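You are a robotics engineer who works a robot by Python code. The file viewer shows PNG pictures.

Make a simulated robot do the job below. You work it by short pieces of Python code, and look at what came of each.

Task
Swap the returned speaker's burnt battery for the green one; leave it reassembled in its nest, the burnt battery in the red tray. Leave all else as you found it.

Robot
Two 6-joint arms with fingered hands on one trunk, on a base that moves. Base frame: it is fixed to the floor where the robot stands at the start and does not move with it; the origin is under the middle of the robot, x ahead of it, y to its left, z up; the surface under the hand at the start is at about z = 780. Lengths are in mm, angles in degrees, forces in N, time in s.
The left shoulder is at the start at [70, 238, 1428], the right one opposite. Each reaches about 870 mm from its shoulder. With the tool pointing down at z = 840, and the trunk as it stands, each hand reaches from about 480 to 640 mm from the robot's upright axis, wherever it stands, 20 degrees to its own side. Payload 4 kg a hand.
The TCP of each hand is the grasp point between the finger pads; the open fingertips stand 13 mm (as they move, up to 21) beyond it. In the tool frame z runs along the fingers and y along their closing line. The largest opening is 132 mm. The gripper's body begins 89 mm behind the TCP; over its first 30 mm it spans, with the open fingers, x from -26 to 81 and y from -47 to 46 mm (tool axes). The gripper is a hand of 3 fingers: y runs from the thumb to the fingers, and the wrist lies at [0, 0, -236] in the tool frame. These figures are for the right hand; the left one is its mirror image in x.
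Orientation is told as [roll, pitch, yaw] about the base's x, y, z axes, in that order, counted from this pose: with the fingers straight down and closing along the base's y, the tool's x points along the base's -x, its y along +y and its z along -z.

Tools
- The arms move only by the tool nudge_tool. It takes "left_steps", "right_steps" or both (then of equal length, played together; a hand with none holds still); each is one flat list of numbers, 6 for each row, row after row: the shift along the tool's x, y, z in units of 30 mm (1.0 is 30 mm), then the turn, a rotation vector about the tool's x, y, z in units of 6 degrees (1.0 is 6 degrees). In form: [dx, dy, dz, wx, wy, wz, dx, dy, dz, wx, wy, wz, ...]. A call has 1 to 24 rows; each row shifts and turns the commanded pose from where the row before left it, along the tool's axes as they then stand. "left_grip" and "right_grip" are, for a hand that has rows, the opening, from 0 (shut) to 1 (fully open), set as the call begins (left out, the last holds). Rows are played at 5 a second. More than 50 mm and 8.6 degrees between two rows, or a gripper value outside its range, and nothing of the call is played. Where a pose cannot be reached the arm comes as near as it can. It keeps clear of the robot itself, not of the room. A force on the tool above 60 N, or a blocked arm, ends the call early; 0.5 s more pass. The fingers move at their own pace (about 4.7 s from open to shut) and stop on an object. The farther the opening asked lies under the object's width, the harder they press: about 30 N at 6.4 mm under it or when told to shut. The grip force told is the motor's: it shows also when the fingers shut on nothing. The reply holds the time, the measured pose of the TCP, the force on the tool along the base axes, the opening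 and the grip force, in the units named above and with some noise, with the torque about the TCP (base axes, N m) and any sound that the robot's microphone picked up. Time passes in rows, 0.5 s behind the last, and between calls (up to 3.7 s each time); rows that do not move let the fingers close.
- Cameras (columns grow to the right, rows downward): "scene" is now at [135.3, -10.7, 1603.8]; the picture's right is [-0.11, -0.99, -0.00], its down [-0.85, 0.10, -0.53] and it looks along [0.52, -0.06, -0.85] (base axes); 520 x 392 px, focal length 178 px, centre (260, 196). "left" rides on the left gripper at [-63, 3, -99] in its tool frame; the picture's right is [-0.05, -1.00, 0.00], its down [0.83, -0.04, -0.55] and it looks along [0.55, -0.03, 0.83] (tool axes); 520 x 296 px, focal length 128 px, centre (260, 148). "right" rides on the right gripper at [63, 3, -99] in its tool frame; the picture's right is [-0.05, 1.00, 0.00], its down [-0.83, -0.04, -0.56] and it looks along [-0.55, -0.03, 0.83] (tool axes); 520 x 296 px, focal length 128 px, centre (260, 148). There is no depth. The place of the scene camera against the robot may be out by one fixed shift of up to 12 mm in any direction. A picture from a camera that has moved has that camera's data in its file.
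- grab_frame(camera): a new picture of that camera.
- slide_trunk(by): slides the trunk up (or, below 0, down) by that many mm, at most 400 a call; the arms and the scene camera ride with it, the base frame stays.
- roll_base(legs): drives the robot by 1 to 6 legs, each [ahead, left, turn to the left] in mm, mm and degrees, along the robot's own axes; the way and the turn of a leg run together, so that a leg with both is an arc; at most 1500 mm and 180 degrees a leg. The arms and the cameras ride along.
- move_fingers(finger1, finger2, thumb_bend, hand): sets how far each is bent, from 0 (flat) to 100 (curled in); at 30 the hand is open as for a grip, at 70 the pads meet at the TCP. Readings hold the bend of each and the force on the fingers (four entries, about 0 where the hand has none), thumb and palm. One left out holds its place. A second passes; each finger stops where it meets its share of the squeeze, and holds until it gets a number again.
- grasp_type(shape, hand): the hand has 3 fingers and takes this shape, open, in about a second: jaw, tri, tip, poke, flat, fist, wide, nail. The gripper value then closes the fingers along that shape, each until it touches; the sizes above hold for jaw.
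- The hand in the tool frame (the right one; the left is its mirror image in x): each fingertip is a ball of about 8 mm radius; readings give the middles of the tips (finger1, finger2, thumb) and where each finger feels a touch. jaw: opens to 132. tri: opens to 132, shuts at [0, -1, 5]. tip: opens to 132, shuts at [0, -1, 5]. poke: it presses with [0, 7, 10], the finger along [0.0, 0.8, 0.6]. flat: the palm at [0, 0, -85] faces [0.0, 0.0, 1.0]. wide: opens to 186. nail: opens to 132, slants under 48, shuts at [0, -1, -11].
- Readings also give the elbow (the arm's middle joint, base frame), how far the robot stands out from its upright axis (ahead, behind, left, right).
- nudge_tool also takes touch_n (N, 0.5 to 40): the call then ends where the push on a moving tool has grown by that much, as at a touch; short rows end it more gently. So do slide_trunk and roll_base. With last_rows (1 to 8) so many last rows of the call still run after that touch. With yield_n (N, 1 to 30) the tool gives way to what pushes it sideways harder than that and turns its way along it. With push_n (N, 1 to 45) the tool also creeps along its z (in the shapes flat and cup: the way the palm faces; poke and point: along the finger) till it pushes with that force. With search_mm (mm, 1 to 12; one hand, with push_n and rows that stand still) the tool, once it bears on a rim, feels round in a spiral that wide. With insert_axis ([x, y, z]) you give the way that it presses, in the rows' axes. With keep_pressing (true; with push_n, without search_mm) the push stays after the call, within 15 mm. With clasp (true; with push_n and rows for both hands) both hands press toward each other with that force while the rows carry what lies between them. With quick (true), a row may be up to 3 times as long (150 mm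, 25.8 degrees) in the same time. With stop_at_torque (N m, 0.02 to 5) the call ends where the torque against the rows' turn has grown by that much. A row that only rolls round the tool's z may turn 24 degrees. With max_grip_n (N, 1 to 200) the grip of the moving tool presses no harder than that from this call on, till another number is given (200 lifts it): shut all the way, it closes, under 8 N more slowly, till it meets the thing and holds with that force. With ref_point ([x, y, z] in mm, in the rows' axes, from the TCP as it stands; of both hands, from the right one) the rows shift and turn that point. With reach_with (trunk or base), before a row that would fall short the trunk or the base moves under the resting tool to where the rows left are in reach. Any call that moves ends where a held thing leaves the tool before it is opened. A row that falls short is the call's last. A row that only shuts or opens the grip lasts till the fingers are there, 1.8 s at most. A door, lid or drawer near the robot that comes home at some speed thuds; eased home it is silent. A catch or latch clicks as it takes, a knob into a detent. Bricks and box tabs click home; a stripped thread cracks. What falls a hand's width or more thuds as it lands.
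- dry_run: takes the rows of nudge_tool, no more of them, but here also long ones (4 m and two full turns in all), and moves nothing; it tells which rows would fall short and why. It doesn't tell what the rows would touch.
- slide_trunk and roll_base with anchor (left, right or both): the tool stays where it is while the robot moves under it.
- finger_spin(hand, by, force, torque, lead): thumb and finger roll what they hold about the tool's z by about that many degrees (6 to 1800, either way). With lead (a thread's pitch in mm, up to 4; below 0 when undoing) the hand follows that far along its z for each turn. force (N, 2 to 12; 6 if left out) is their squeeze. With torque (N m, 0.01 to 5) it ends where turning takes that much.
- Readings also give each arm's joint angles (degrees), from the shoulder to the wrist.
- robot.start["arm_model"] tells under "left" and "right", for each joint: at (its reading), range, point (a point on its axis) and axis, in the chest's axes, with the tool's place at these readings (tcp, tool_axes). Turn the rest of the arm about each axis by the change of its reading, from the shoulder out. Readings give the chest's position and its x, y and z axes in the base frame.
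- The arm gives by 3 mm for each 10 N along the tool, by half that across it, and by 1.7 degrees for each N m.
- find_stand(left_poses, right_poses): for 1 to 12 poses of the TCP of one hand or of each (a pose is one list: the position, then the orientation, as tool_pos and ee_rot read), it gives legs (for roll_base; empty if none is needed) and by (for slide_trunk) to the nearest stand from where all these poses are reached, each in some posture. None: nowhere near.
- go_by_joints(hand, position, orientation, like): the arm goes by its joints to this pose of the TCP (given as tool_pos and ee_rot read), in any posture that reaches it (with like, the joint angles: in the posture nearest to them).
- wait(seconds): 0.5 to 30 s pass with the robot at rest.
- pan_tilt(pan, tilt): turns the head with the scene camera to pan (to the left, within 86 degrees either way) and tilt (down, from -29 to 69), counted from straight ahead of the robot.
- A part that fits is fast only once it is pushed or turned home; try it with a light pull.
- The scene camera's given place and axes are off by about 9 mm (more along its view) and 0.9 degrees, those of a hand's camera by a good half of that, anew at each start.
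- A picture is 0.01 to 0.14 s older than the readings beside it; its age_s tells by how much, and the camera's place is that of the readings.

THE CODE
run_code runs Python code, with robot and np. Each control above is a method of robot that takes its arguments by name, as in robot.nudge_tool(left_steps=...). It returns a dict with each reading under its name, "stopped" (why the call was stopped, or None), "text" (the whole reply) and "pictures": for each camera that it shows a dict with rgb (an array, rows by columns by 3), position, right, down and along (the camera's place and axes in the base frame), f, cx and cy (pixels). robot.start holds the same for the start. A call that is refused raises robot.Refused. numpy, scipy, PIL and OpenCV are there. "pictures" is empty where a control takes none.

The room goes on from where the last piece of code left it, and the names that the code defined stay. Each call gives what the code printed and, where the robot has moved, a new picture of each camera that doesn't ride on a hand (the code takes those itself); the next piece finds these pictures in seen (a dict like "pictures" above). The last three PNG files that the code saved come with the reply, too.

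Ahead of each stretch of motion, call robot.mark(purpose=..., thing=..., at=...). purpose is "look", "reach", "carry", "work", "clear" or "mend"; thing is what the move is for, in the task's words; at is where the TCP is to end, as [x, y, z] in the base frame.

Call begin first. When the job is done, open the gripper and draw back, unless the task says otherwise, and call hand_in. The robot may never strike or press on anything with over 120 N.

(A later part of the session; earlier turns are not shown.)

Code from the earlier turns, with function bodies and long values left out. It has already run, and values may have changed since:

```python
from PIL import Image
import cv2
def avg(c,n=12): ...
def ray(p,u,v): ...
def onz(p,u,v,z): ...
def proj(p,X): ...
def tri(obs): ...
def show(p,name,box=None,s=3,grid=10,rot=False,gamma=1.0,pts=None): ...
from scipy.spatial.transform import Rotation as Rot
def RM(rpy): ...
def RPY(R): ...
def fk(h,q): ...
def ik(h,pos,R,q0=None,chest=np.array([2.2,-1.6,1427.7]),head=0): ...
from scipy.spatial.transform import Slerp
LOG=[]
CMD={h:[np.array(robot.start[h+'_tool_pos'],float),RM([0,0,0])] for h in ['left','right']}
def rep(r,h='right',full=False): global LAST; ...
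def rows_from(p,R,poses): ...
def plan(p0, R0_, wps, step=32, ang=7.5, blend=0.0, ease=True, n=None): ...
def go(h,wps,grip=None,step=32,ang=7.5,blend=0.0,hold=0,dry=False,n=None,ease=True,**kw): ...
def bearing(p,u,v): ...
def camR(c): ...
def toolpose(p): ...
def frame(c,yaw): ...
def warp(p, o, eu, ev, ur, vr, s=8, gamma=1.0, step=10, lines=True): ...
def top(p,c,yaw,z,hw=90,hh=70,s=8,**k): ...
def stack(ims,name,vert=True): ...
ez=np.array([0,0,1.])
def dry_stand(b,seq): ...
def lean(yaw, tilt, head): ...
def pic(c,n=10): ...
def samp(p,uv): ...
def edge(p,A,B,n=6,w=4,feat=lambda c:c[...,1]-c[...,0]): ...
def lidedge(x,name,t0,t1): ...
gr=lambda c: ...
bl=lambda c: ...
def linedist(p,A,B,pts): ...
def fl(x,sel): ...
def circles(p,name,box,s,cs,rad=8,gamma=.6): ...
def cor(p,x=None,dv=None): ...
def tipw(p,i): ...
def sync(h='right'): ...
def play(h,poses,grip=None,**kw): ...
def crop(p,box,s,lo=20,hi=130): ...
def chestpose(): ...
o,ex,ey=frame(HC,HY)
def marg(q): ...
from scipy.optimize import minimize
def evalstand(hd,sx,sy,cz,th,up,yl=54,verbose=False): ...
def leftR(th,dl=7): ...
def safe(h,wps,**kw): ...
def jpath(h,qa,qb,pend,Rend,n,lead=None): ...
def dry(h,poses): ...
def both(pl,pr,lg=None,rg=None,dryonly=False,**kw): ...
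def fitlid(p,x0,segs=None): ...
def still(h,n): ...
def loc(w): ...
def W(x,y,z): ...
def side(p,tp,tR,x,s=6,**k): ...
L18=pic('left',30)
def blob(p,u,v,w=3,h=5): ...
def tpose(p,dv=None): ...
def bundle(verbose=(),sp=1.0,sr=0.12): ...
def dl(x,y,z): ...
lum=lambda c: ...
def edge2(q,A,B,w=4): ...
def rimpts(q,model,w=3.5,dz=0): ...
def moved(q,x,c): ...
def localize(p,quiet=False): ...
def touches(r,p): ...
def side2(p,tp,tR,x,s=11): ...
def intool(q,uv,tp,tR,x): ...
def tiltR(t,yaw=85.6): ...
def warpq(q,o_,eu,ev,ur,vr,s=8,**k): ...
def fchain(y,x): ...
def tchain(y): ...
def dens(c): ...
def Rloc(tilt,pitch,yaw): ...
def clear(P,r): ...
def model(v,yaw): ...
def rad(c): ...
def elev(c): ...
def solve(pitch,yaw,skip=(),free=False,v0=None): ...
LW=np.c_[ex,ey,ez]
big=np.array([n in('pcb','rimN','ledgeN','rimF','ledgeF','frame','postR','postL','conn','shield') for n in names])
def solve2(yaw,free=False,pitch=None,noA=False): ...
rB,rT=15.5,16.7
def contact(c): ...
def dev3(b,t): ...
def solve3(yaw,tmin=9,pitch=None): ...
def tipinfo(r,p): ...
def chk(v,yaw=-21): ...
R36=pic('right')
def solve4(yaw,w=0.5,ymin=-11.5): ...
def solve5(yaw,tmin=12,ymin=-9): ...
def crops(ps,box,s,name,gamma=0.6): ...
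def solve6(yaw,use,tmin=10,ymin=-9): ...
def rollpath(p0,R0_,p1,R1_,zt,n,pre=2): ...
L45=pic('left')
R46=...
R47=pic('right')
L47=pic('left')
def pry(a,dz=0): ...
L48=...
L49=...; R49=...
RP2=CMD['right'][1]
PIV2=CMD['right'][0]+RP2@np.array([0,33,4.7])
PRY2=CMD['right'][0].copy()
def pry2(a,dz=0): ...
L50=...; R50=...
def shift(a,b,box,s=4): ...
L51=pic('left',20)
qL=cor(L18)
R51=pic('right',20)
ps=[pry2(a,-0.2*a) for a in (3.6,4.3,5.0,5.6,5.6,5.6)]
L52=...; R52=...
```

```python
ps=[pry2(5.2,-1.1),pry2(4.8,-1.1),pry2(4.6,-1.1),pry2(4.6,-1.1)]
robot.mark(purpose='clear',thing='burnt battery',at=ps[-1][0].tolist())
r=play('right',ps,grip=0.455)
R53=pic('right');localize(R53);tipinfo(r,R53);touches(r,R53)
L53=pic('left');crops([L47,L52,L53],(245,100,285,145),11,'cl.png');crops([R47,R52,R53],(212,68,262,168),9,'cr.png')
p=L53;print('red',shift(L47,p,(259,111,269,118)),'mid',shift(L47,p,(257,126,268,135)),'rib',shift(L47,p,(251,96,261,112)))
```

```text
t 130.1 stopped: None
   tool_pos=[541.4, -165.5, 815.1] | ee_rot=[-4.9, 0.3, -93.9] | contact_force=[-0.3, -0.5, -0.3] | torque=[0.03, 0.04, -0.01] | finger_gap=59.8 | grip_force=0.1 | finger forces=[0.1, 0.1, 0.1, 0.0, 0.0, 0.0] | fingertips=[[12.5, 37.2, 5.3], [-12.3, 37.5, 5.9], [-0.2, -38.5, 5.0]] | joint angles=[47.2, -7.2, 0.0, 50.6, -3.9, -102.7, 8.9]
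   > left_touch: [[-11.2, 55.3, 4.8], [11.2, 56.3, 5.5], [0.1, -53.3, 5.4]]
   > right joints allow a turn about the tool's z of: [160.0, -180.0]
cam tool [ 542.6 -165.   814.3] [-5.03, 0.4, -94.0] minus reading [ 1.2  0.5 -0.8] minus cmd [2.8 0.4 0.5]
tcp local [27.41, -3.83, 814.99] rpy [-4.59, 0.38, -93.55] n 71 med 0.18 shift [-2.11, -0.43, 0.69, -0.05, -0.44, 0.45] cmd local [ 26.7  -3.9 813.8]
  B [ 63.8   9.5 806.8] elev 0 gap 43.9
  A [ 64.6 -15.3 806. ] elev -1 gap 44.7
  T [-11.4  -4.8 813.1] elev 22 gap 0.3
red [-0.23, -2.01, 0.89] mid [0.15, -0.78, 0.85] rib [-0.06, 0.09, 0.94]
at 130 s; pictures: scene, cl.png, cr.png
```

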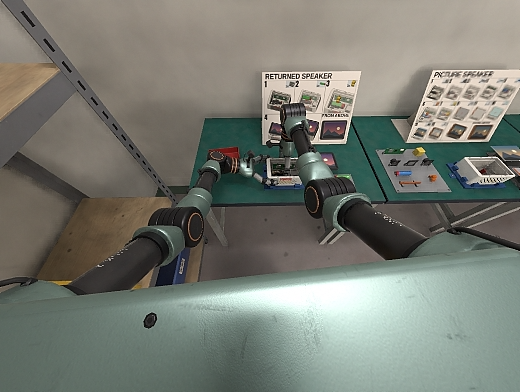

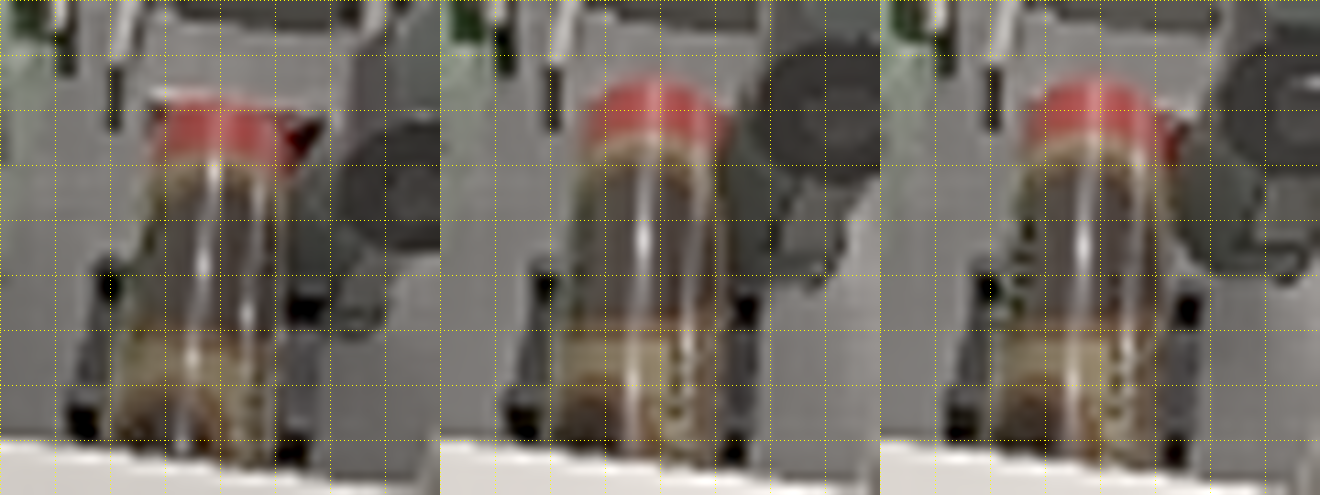

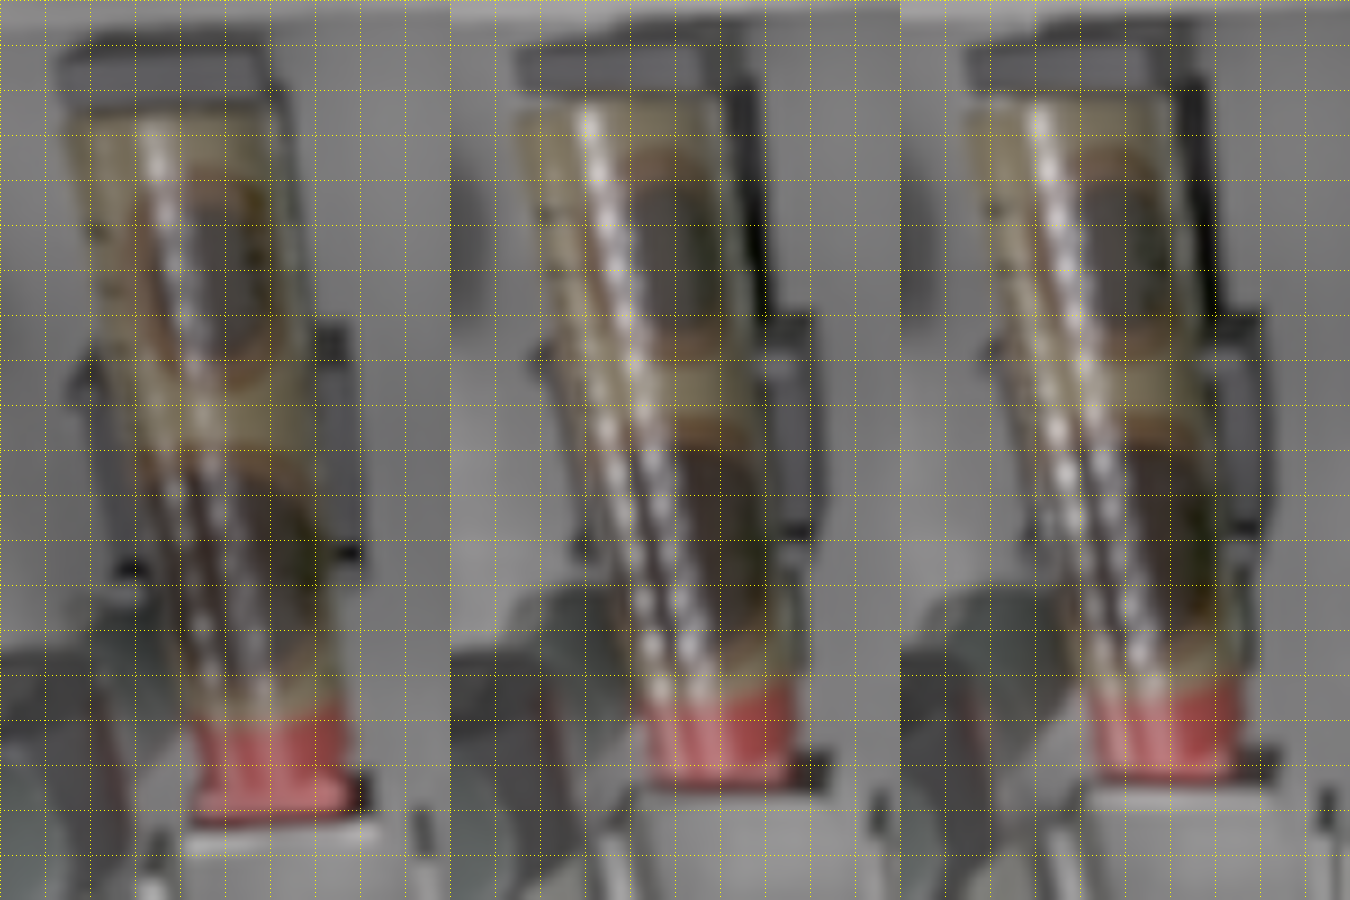

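```python
for l in LOG[-12:]: print(l['time'],[x for x in l['text'].split('\n') if 'heard' in x],l.get('heard'))
print('heard' in robot.start)
# side texture of the battery, unrolled on the vertical plane through its axis, as seen from the right camera
def unroll(q,z0=806.8,sl=0):
    ys=np.arange(-25,62,0.1);an=np.radians(np.arange(-80,80,0.5));Y,A_=np.meshgrid(ys,an)
    P=o+(4.4+9*np.sin(A_))[...,None]*ex+Y[...,None]*ey+(z0+sl*(Y-18)+9*np.cos(A_))[...,None]*ez-q['position']
    u=q['cx']+q['f']*(P@q['right'])/(P@q['along']);v=q['cy']+q['f']*(P@q['down'])/(P@q['along'])
    a=cv2.remap(np.asarray(q['rgb']).astype(np.float32),(u-.5).astype(np.float32),(v-.5).astype(np.float32),cv2.INTER_CUBIC);a=255*(np.clip(a,0,255)/255)**.55
    a[::6,50::100]=(255,255,0);return a
def lq(p): q=dict(qL);q['rgb']=p['rgb'];return q
Image.fromarray(np.clip(np.vstack([unroll(lq(L45)),unroll(lq(L53))]),0,255).astype(np.uint8)).save('ul.png')
Image.fromarray(np.clip(np.vstack([unroll(R46['q']),unroll(R53['q'])]),0,255).astype(np.uint8)).save('ur.png')
print(loc(qL['position']),loc(R46['q']['position']),loc(R53['q']['position']))
```

```text
90.7 [] None
92.0 [] None
92.9 [] None
94.6 [] None
99.2 [] None
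101.5 [] None
103.7 [] None
106.1 [] None
107.4 [] None
108.9 [] None
125.0 [] None
130.1 [] None
False
[ -1.8 123.6 922.5] [ 17.3  59.9 918.5] [ 35.2  59.5 920.7]
at 130 s; pictures: ul.png, ur.png
```

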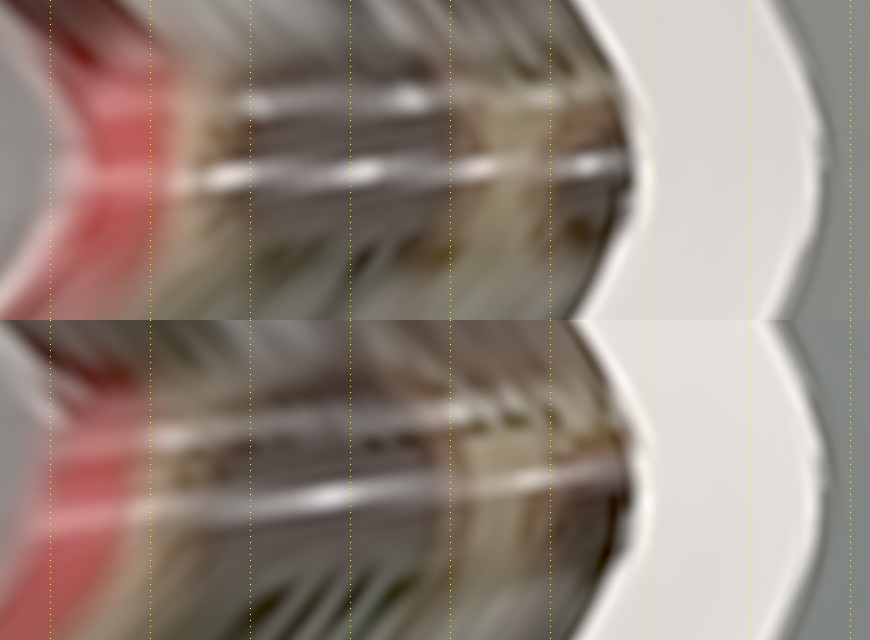

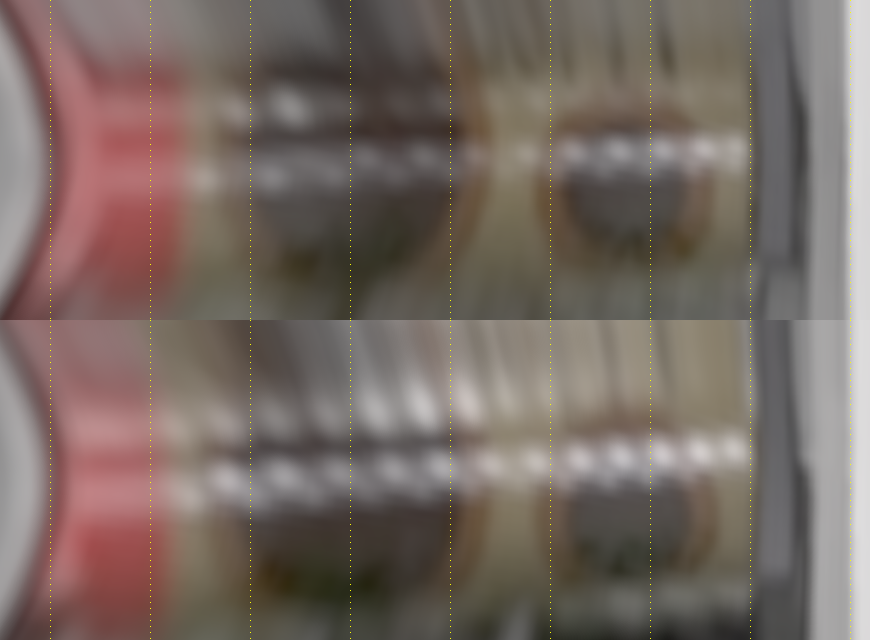

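```python
AX0=np.array([4.4,806.8]);AX=np.array([4.6,810.8])
def solve7(yaw,pitch,g=0.8,tmin=13,yc=-2):
    def cons(v):
        B,A_,T_=model(v,yaw);return np.r_[clear(dens(B),7.0+3.4*big),clear(dens(T_),8.0+2.0*big),v[5]-12,v[7]-tmin]
    def eq(v):
        B,A_,T_=model(v,yaw);return np.r_[rad(B[0])-rB-g,rad(T_[0])-rT-g,v[4]-pitch,(B[0][1]+T_[0][1])/2-yc,A_[0][0]+12.3]
    def obj(v):
        B,A_,T_=model(v,yaw);return .5*(elev(B[0])+elev(T_[0]))
    s=minimize(obj,[7,0,822,8,pitch,15,28,14],constraints=[dict(type='ineq',fun=cons),dict(type='eq',fun=eq)],method='SLSQP',options=dict(maxiter=150))
    v=s.x;B,A_,T_=model(v,yaw);print('yaw',yaw,s.success,'B,A,T',np.round([B[0],A_[0],T_[0]],1).tolist());chk(v,yaw);return v
for yaw,pi_ in((-21,13),(-21,17),(-23,15),(-20,15)): solve7(yaw,pi_)
```

```text
yaw -21 True B,A,T [[-11.2, -1.9, 814.9], [-12.3, 23.6, 820.6], [19.3, -2.1, 820.4]]
[6.6, 1.9, 823.9, 8.2, 13.0, 15.5, 25.9, 13.0] elev 15 33 gap 0.8 0.8 dev 23.9 ['B rimN 1.0,ledgeN 2.4', 'A drvL 2.5,clipN 3.2', 'T pcb 0.5,conn 5.3']
yaw -21 True B,A,T [[-11.1, -1.7, 815.0], [-12.3, 23.4, 822.5], [19.2, -2.3, 820.5]]
[6.6, 1.4, 824.2, 8.2, 17.0, 15.4, 25.8, 13.0] elev 15 33 gap 0.8 0.8 dev 24.3 ['B rimN 1.0,ledgeN 2.4', 'A drvL 3.7,clipN 4.9', 'T pcb 0.5,conn 4.3']
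yaw -23 True B,A,T [[-11.2, -1.2, 814.8], [-12.3, 24.5, 821.5], [19.3, -2.8, 820.2]]
[6.9, 1.5, 823.9, 8.7, 15.0, 15.6, 27.0, 13.0] elev 14 33 gap 0.8 0.8 dev 24.0 ['B rimN 1.0,ledgeN 2.4', 'A drvL 2.3,clipN 4.0', 'T pcb 0.5,conn 4.1']
yaw -20 True B,A,T [[-11.1, -2.1, 815.0], [-12.3, 23.0, 821.6], [19.2, -1.9, 820.5]]
[6.5, 1.7, 824.1, 7.9, 15.0, 15.4, 25.3, 13.0] elev 15 34 gap 0.8 0.8 dev 24.3 ['B rimN 1.0,ledgeN 2.4', 'A drvL 3.5,clipN 4.1', 'T pcb 0.5,conn 5.2']
at 130 s; pictures: none, as the robot has not moved
```

```python
CMD['right']=[R53['tp2'].copy(),RM([-4.5,0.1,-93.85])]
p0,R0_=CMD['right'];R1_=RM([0,0,-93.85]);sl=Slerp([0,1],Rot.from_matrix(np.array([R0_,R1_])))
up=[(p0+dl(x,0,z),sl(s).as_matrix()) for x,z,s in((-1.2,5,0),(-1.2,18,.3),(-1.2,34,.7),(-1.2,46,1))]
RB5=LW@Rloc(8.7,15,-23);pt=W(6.9,1.5,843)
save=[CMD['right'][0].copy(),CMD['right'][1].copy()]
sl=Slerp([0,1],Rot.from_matrix(np.array([R1_,RB5])));n=20
w=np.ones(n);w[0]=.6;w[-1]=.5;s=np.cumsum(w)/w.sum();ps=[]
for k in range(n):
    p=up[-1][0]+(pt-up[-1][0])*min(1,s[k]/.7);p[2]=861+3*min(1,s[k]/.1)+(843-864)*np.clip((s[k]-.7)/.3,0,1);ps.append((p,sl(min(1,s[k])).as_matrix()))
if dry('right',up+ps):
    robot.mark(purpose='reach',thing='burnt battery',at=W(6.9,1.5,823.5).tolist())
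    r=play('right',up)
    r=play('right',ps,grip=0.115,max_grip_n=14)
    r=robot.move_fingers(finger1=65.4,finger2=58.7,thumb_bend=67.7,hand='right');rep(r)
    R54=pic('right');localize(R54);tipinfo(r,R54)
    L54=pic('left');show(R54,'r54.png',(190,50,370,200),5);show(L54,'l54.png',(200,50,340,160),6)
    p=L54;print('red',shift(L47,p,(259,111,269,118)),'mid',shift(L47,p,(257,126,268,135)))
```

```text
24 rows; max 16.0 mm 8.1 deg; every row is in reach
right fingertips at the last pose, as now bent (base frame): [[483.0, -149.0, 834.0], [495.0, -129.0, 841.0], [555.0, -176.0, 839.0]]
t 131.4 stopped: None
   tool_pos=[538.9, -165.3, 860.9] | ee_rot=[-0.5, 0.3, -93.9] | contact_force=[0.0, -0.3, 0.8] | torque=[0.02, -0.02, 0.0] | finger_gap=59.6 | grip_force=0.1 | finger forces=[0.1, 0.0, 0.1, 0.0, 0.1, 0.0] | fingertips=[[12.6, 38.4, 5.8], [-12.3, 37.5, 5.9], [-0.2, -38.5, 5.0]] | joint angles=[43.9, -8.5, 0.0, 64.8, -6.1, -109.2, 8.0]
   > left_touch: [[-11.5, 55.4, 4.6], [12.0, 56.4, 5.1], [0.4, -53.0, 4.9]]
   > right joints allow a turn about the tool's z of: [160.0, -180.0]
t 135.9 stopped: None
   tool_pos=[520.4, -158.3, 843.2] | ee_rot=[-1.5, -17.1, 61.4] | contact_force=[-0.1, -0.4, 0.4] | torque=[-0.02, -0.04, 0.02] | finger_gap=15.6 | grip_force=0.1 | finger forces=[0.1, 0.0, 0.0, 0.0, 0.2, 0.0] | fingertips=[[11.7, 15.9, 5.2], [-11.3, 14.7, 4.8], [-1.2, -16.5, 4.6]] | joint angles=[30.6, -3.0, 0.0, 82.9, 11.5, -103.1, -146.1]
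   > left_touch: [[-10.9, 55.3, 4.6], [11.9, 55.9, 4.9], [-0.5, -53.3, 5.3]]
   > right joints allow a turn about the tool's z of: [310.0, -20.0]
t 136.7 stopped: None
   tool_pos=[520.6, -158.5, 843.0] | ee_rot=[-1.6, -17.0, 61.4] | contact_force=[-0.2, -0.1, 0.8] | torque=[0.0, 0.01, 0.01] | finger_gap=17.8 | grip_force=0.0 | finger forces=[0.0, 0.0, 0.1, 0.0, 0.0, 0.0] | fingertips=[[11.7, 15.9, 5.2], [-11.9, 26.8, 6.5], [-0.3, -14.0, 3.5]] | joint angles=[30.6, -3.0, 0.0, 83.0, 11.5, -103.0, -146.0]
   > left_mean force: [-0.27, 0.16, 0.12]
   > left_touch: [[-10.5, 55.3, 5.3], [12.5, 55.9, 5.3], [0.1, -53.1, 4.7]]
   > right_mean force: [0.09, -0.14, -0.12]
cam tool [ 521.4 -158.7  843.5] [-1.79, -17.13, 61.25] minus reading [ 0.8 -0.2  0.5] minus cmd [ 0.9 -0.2  0.5]
tcp local [7.17, 1.31, 842.34] rpy [-1.96, -16.88, 61.52] n 71 med 0.07 shift [-0.66, 0.03, -1.15, -0.29, -0.02, 0.22] cmd local [  6.9   1.5 843. ]
  B [-11.1  -1.1 833.4] elev 55 gap 12.0
  A [-11.7  24.4 838.7] elev 60 gap 16.8
  T [ 20.5  -3.3 839.5] elev 61 gap 16.2
red [-0.21, -1.93, 0.87] mid [0.09, -0.67, 0.87]
at 137 s; pictures: scene, r54.png, l54.png
```

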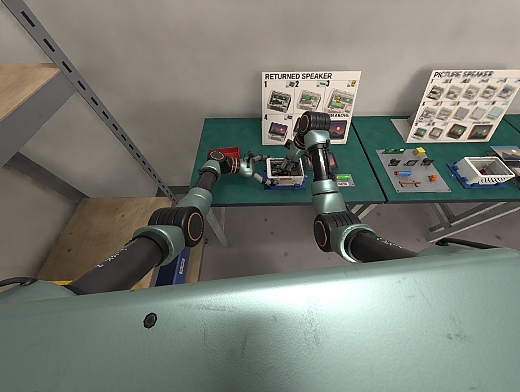

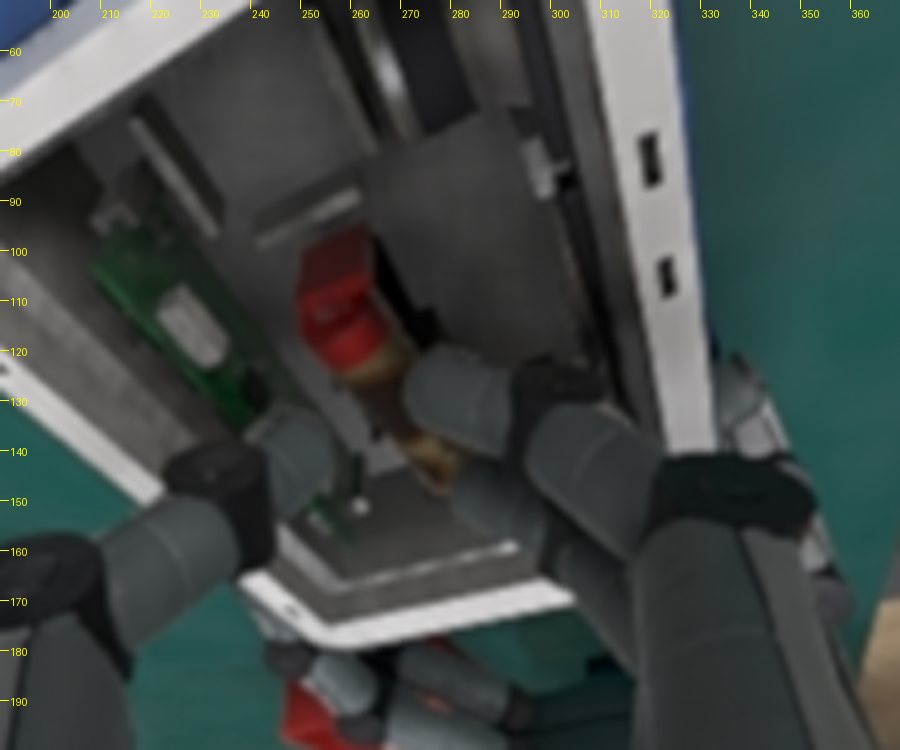

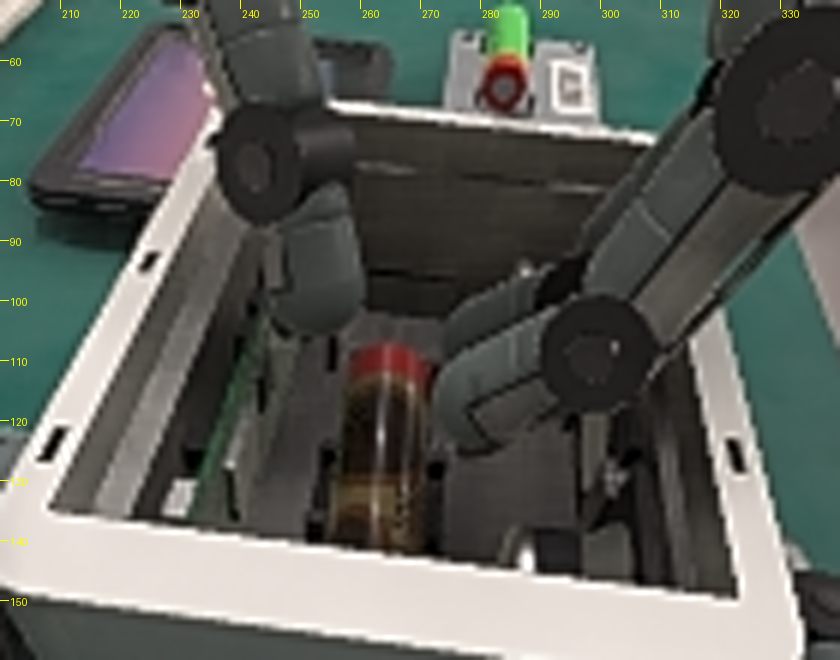

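```python
p0=CMD['right'][0].copy()
ps=[(p0+dl(-0.5,0,-z),RB5) for z in (5,11,15,17,18.3,19.3)]
r=play('right',ps,touch_n=2.5)
R55=pic('right');localize(R55);tipinfo(r,R55);touches(r,R55)
L55=pic('left');show(R55,'r55.png',(190,70,370,200),5);show(L55,'l55.png',(200,50,340,160),6)
p=L55;print('red',shift(L47,p,(259,111,269,118)),'mid',shift(L47,p,(257,126,268,135)))
```

```text
t 138.9 stopped: stopped in row 6 (right hand): the force on the tool changed by as much as was asked; the commanded pose now lies on the row's line, as far along as the tool got
   tool_pos=[521.1, -159.0, 823.1] | ee_rot=[-1.6, -17.0, 61.4] | contact_force=[1.1, 0.6, -0.3] | torque=[-0.02, -0.02, 0.04] | finger_gap=17.7 | grip_force=2.1 | finger forces=[0.0, 0.0, 0.1, 0.1, 2.8, 0.0] | fingertips=[[11.7, 15.9, 5.2], [-11.9, 26.8, 6.5], [-0.3, -14.0, 3.5]] | joint angles=[29.5, -2.9, 0.0, 81.2, 11.5, -100.3, -146.6]
   > left_touch: [[-11.7, 55.1, 4.3], [12.1, 56.0, 4.9], [-0.1, -53.6, 5.1]]
   > right_touch: [-, -, [2.6, -14.8, 3.2]]
   > right joints allow a turn about the tool's z of: [310.0, -20.0]
   > stopped in row 6 (right hand): the force on the tool changed by as much as was asked; the commanded pose now lies on the row's line, as far along as the tool got
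sync [ 521.9 -157.9  824.9] [-1.74, -17.12, 61.29]
cam tool [ 521.9 -157.9  824.9] [-1.74, -17.12, 61.29] minus reading [0.8 1.1 1.8] minus cmd [-0.  0.  0.]
tcp local [7.07, 0.26, 824.27] rpy [-1.88, -16.96, 61.36] n 64 med 0.09 shift [-1.3, -1.87, -0.58, -0.2, -0.04, 0.03] cmd local [  8.2   2.2 824.9]
  B [-11.2  -2.1 815.4] elev 16 gap 0.9
  A [-11.7  23.4 820.7] elev 31 gap 3.6
  T [ 20.4  -4.4 821.5] elev 34 gap 2.4
  touch local [ 20.   -7.3 820.9]
red [-0.11, -1.88, 0.82] mid [0.13, -0.71, 0.86]
at 139 s; pictures: scene, r55.png, l55.png
```

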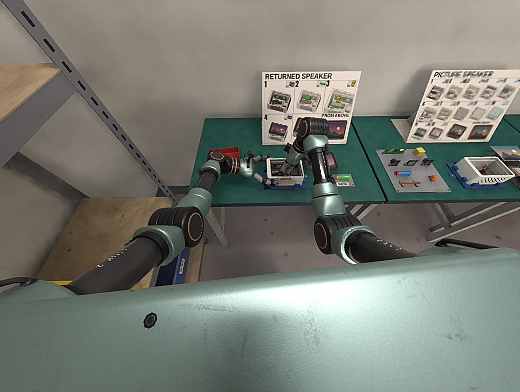

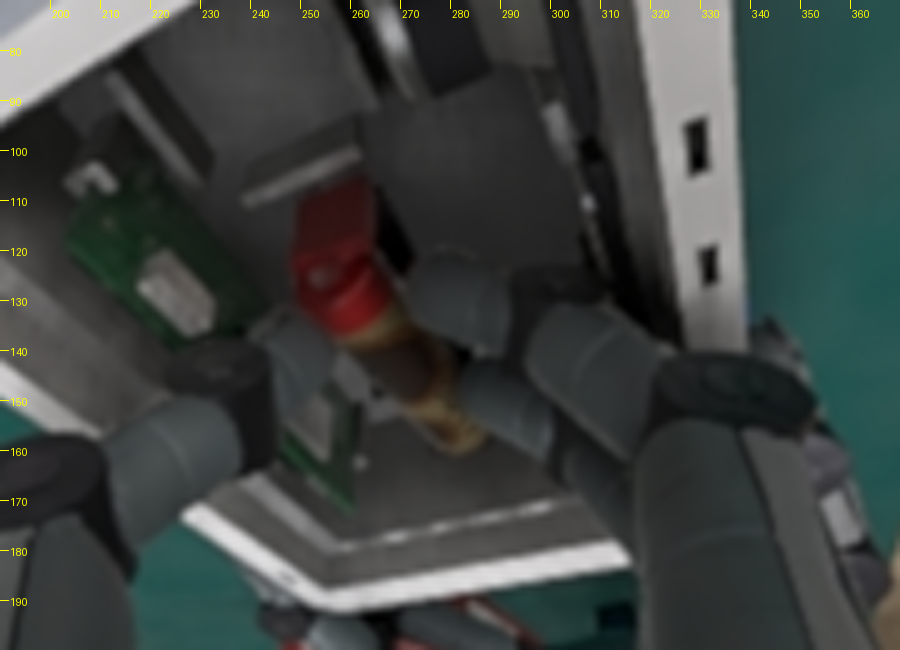

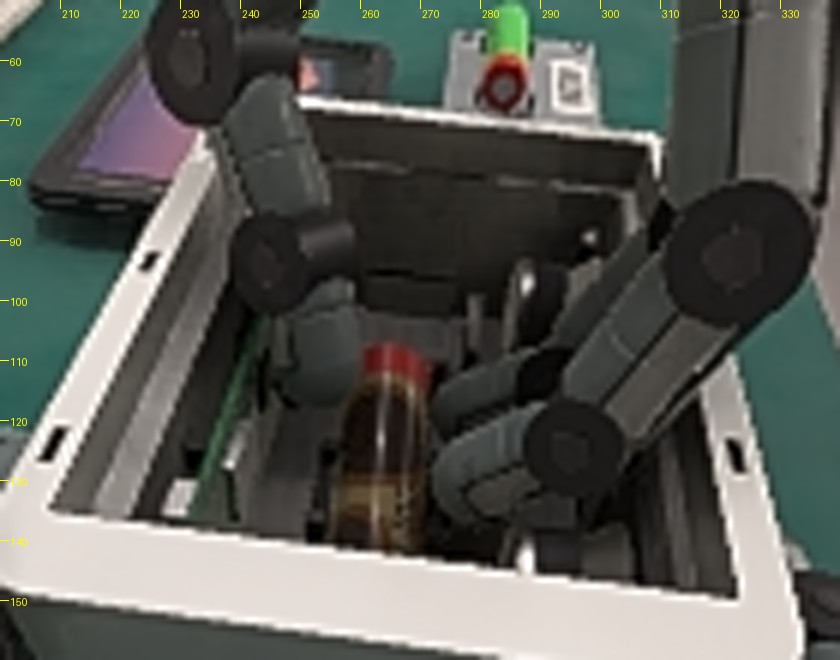

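```python
CMD['right']=[R55['tp2'].copy(),RB5]
r=robot.move_fingers(finger1=71,thumb_bend=70.5,hand='right');rep(r)
R56=pic('right');localize(R56);tipinfo(r,R56);touches(r,R56)
L56=pic('left');show(R56,'r56.png',(190,70,370,200),5);show(L56,'l56.png',(200,50,340,160),6)
p=L56;print('red',shift(L47,p,(259,111,269,118)),'mid',shift(L47,p,(257,126,268,135)))
```

```text
t 139.9 stopped: None
   tool_pos=[520.3, -159.5, 825.2] | ee_rot=[-1.7, -17.0, 61.4] | contact_force=[-0.4, -1.6, 2.9] | torque=[-0.03, 0.02, -0.02] | finger_gap=13.0 | grip_force=5.1 | finger forces=[3.9, 0.0, 0.0, 0.0, 5.5, 0.0] | fingertips=[[11.6, 13.1, 5.9], [-11.9, 26.8, 6.5], [0.0, -13.3, 4.9]] | joint angles=[29.5, -2.9, 0.0, 81.5, 11.4, -100.4, -146.6]
   > left_mean force: [-0.4, -0.09, -0.21]
   > left_touch: [[-11.1, 55.2, 5.0], [11.9, 57.5, 4.5], [0.5, -52.5, 5.5]]
   > right_mean force: [0.61, -0.62, 2.18]
   > right_touch: [[9.5, 7.4, 8.5], -, [4.3, -8.2, 8.6]]
cam tool [ 521.7 -159.2  826.4] [-1.89, -17.03, 61.24] minus reading [1.4 0.3 1.2] minus cmd [1.1 0.5 2.2]
tcp local [6.89, 0.11, 825.8] rpy [-1.91, -16.99, 61.41] n 65 med 0.11 shift [-1.33, -0.64, -0.64, -0.05, 0.01, 0.16] cmd local [  7.1   0.3 824.3]
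  B [ -8.6  -3.1 816.4] elev 23 gap -1.1
  A [-11.9  23.2 822.2] elev 35 gap 4.6
  T [ 19.7  -4.1 821.5] elev 35 gap 1.9
  touch local [ -2.3  -3.  814.7]
  touch local [ 14.   -4.9 816.6]
red [-0.17, -1.81, 0.82] mid [0.08, -0.68, 0.86]
at 140 s; pictures: scene, r56.png, l56.png
```

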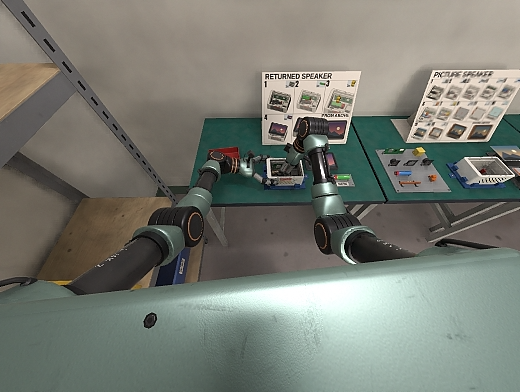

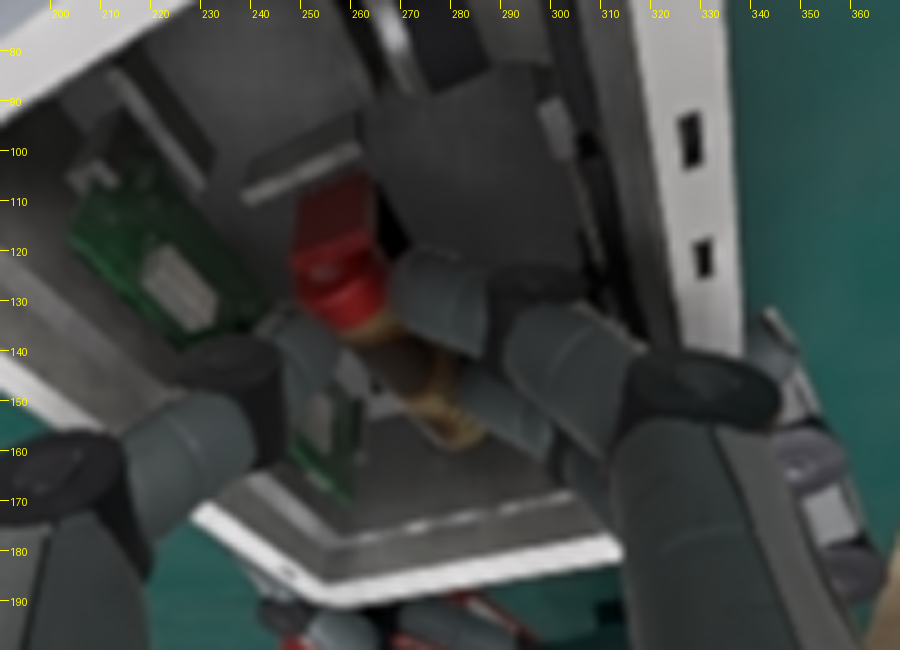

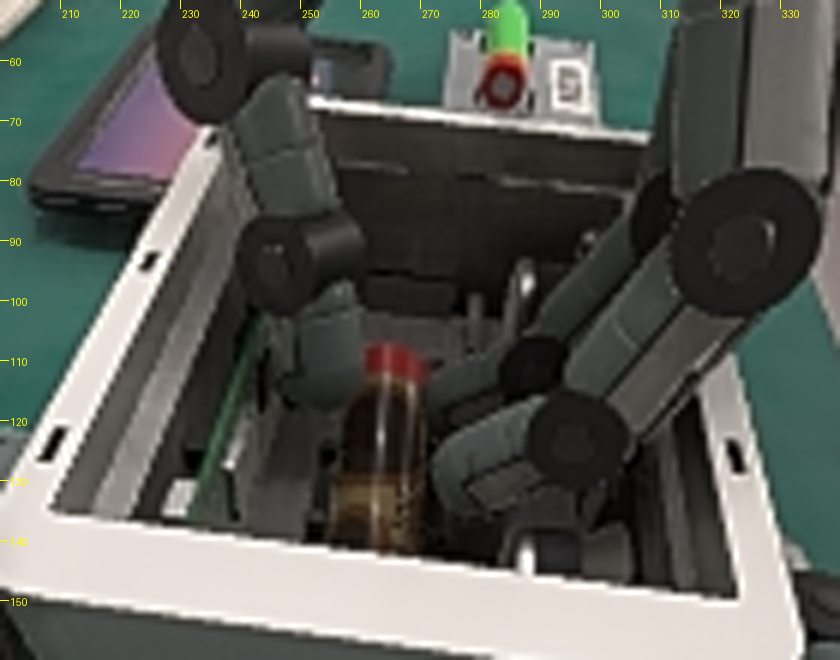

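```python
p0=CMD['right'][0].copy();PC=np.array([6.9,-0.4,8.5]);PW=p0+RB5@PC
def hold(d,pitch):
    R=LW@Rloc(8.7,pitch,-23);return (PW+dl(*d)-R@PC,R)
ps=[hold((-1.6*s,0,-3.6*s),15+2.5*s) for s in (.25,.5,.75,1,1,1)]
robot.mark(purpose='work',thing='burnt battery',at=ps[-1][0].tolist())
r=play('right',ps)
R57=pic('right');localize(R57);tipinfo(r,R57);touches(r,R57)
L57=pic('left');show(R57,'r57.png',(190,70,370,200),5);show(L57,'l57.png',(200,50,340,160),6)
p=L57;print('red',shift(L56,p,(260,107,271,115)),'mid',shift(L56,p,(257,126,268,135)))
```

```text
t 141.2 stopped: None
   tool_pos=[520.0, -159.8, 823.3] | ee_rot=[-0.9, -19.1, 60.9] | contact_force=[2.1, -1.5, 3.0] | torque=[-0.02, 0.02, -0.01] | finger_gap=12.9 | grip_force=5.3 | finger forces=[4.0, 0.0, 0.0, 0.0, 6.4, 0.1] | fingertips=[[11.6, 12.2, 5.9], [-11.9, 26.8, 6.5], [-0.4, -13.2, 5.0]] | joint angles=[28.9, -1.6, 0.0, 81.6, 14.8, -99.6, -146.1]
   > left_mean force: [-0.31, 0.9, -0.43]
   > left_touch: [[-10.7, 54.9, 5.3], [12.0, 56.4, 5.7], [0.5, -53.2, 5.4]]
   > right_mean force: [1.94, -0.65, 4.31]
   > right_touch: [[9.9, 6.8, 9.0], -, [4.1, -7.7, 7.7]]
   > right joints allow a turn about the tool's z of: [310.0, -20.0]
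cam tool [ 519.1 -159.2  823.5] [-0.89, -19.15, 60.96] minus reading [-0.9  0.6  0.2] minus cmd [0.2 0.8 2.7]
tcp local [6.31, -0.28, 823.49] rpy [-0.91, -19.0, 61.11] n 61 med 0.15 shift [0.66, -1.0, -0.01, -0.14, 0.06, 0.14] cmd local [  5.5  -0.2 820.8]
  B [ -8.4  -3.5 813.9] elev 14 gap -2.1
  A [-12.5  23.  820.8] elev 30 gap 4.3
  T [ 19.2  -4.  819.1] elev 30 gap 0.1
  touch local [ -2.4  -3.4 811.7]
  touch local [ 12.9  -4.8 815. ]
red [0.16, 1.59, 0.9] mid [0.02, 0.6, 0.98]
at 141 s; pictures: scene, r57.png, l57.png
```

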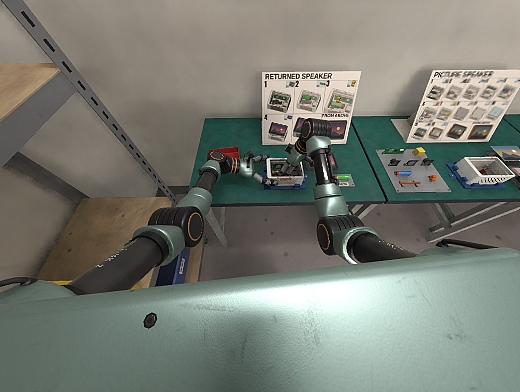

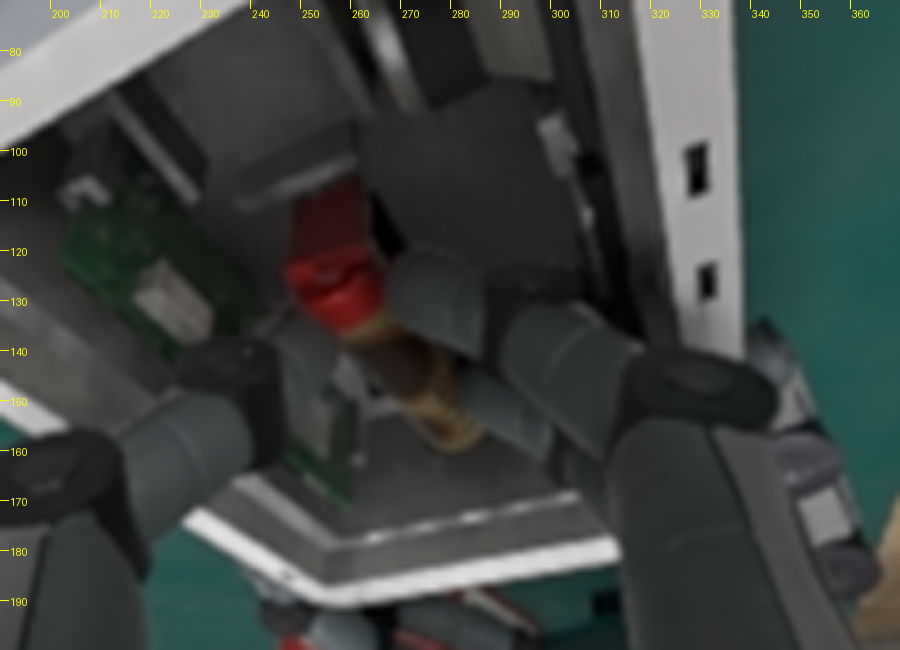

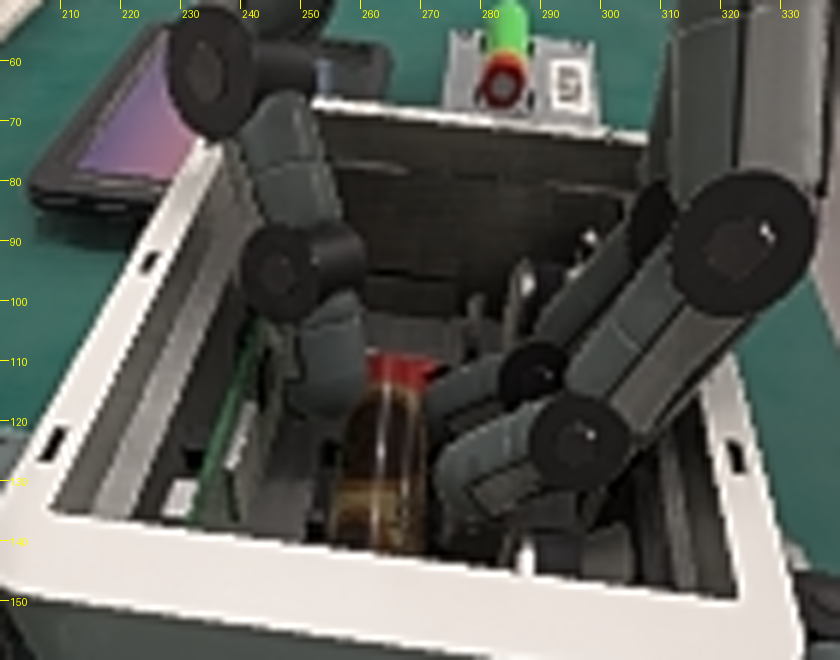

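```python
AX=np.array([5.3,808.6])
def solve8(yaw,g=-0.1,tmin=11,yc=-3.5,rb=3.0,rt=1.9,az=819.3):
    def cons(v):
        B,A_,T_=model(v,yaw);return np.r_[clear(dens(B),7.0+rb*big),clear(dens(T_),8.0+rt*big),v[5]-12,v[7]-tmin,A_[0][2]-az,-2-B[0][1]]
    def eq(v):
        B,A_,T_=model(v,yaw);return np.r_[rad(B[0])-rB-g,rad(T_[0])-rT-g,(B[0][1]+T_[0][1])/2-yc,A_[0][0]+12.0]
    def obj(v):
        B,A_,T_=model(v,yaw);return .5*(elev(B[0])+elev(T_[0]))
    s=minimize(obj,[7,0,822,8,16,15,28,14],constraints=[dict(type='ineq',fun=cons),dict(type='eq',fun=eq)],method='SLSQP',options=dict(maxiter=150))
    v=s.x;B,A_,T_=model(v,yaw);print('yaw',yaw,s.success,'B,A,T',np.round([B[0],A_[0],T_[0]],1).tolist());chk(v,yaw);return v
for yaw in (-21,-23,-25,-27): solve8(yaw)
chk([6.31,-0.28,823.49,8.7,17.3,12.2,26.8,13.2],-23)
AX=np.array([5.4,811.6]);chk([7.07,0.26,824.27,8.7,15,15.6,27,13],-23);solve8(-23)
AX=np.array([5.4,816.6]);solve8(-23);solve8(-23,g=1)
AX=AX0;solve8(-25)
AX=np.array([5.3,808.6])
Image.fromarray(np.clip(np.vstack([unroll(lq(L45)),unroll(lq(L54)),unroll(lq(L57))]),0,255).astype(np.uint8)).save('ul.png')
crops([R36,R55,R57],(238,100,288,160),9,'cr.png')
```

```text
yaw -21 True B,A,T [[-9.6, -3.6, 812.5], [-12.0, 22.2, 819.3], [18.7, -3.4, 818.4]]
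[7.9, -0.3, 821.9, 9.2, 15.7, 15.3, 27.1, 11.0] elev 15 36 gap -0.1 -0.1 dev 25.3 ['B rimN 0.6,ledgeN 2.2', 'A clipN 1.8,drvL 3.6', 'T pcb 0.4,conn 2.8']
yaw -23 True B,A,T [[-9.6, -3.0, 812.3], [-12.0, 23.1, 819.3], [18.8, -4.0, 818.2]]
[8.1, -0.5, 821.8, 9.7, 15.8, 15.5, 28.3, 11.0] elev 14 35 gap -0.1 -0.1 dev 24.9 ['B rimN 0.6,ledgeN 2.3', 'A clipN 1.8,drvL 2.8', 'T pcb 0.4,conn 2.0']
yaw -25 True B,A,T [[-9.7, -2.4, 812.1], [-12.0, 24.2, 819.3], [19.0, -4.6, 818.0]]
[8.4, -0.8, 821.6, 10.3, 15.9, 15.8, 29.5, 11.0] elev 13 34 gap -0.1 -0.1 dev 24.9 ['B rimN 0.6,ledgeN 2.3', 'A clipN 1.8,drvL 1.9', 'T pcb 0.4,conn 1.2']
yaw -27 True B,A,T [[-9.6, -2.0, 812.4], [-12.0, 25.3, 819.3], [19.2, -5.0, 817.7]]
[6.7, 0.3, 821.5, 9.8, 15.1, 13.5, 28.4, 13.4] elev 14 33 gap -0.1 -0.1 dev 25.8 ['B rimN 0.6,ledgeN 2.3', 'A drvL 0.9,clipN 1.8', 'T pcb 0.4,conn 0.9']
[6.3, -0.3, 823.5, 8.7, 17.3, 12.2, 26.8, 13.2] elev 22 39 gap -0.4 0.9 dev 30.7 ['B rimN 1.7,ledgeN 3.3', 'A drvL 3.9,clipN 4.6', 'T pcb 0.6,conn 2.0']
[7.1, 0.3, 824.3, 8.7, 15.0, 15.6, 27.0, 13.0] elev 12 32 gap 1.2 0.1 dev 23.0 ['B rimN 1.3,ledgeN 2.8', 'A drvL 3.5,clipN 4.3', 'T pcb 0.4,conn 3.2']
yaw -23 True B,A,T [[-9.9, -2.8, 813.4], [-12.0, 23.5, 819.3], [19.7, -4.2, 820.0]]
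[9.0, -0.6, 823.2, 10.9, 13.4, 16.9, 29.4, 11.0] elev 7 30 gap -0.1 -0.1 dev 19.2 ['B rimN 0.6,ledgeN 2.3', 'A clipN 1.8,drvL 2.3', 'T pcb 0.4,conn 3.1']
yaw -23 True B,A,T [[-9.9, -2.6, 814.9], [-12.0, 24.1, 819.3], [20.8, -4.4, 822.7]]
[10.0, -0.6, 825.4, 12.8, 10.4, 18.4, 30.9, 11.0] elev -6 22 gap -0.1 -0.1 dev 9.7 ['B rimN 0.6,ledgeN 2.5', 'A drvL 1.6,clipN 1.8', 'T pcb 0.4,conn 4.4']
yaw -23 True B,A,T [[-11.1, -2.4, 816.1], [-12.0, 23.9, 819.3], [21.3, -4.6, 824.4]]
[10.5, -0.6, 826.8, 13.0, 7.3, 20.3, 31.5, 11.0] elev -2 26 gap 1.0 1.0 dev 14.2 ['B rimN 0.6,ledgeN 2.6', 'A drvL 1.6,clipN 1.8', 'T pcb 0.4,conn 5.1']
yaw -25 True B,A,T [[-10.3, -2.6, 811.4], [-12.0, 23.5, 819.3], [17.9, -4.4, 816.4]]
[7.3, -0.7, 820.4, 8.6, 17.3, 14.9, 28.0, 11.2] elev 17 35 gap -0.1 -0.1 dev 27.0 ['B rimN 0.6,ledgeN 2.0', 'A clipN 1.8,drvL 2.6', 'T pcb 0.4,conn 0.4']
at 141 s; pictures: ul.png, cr.png
```

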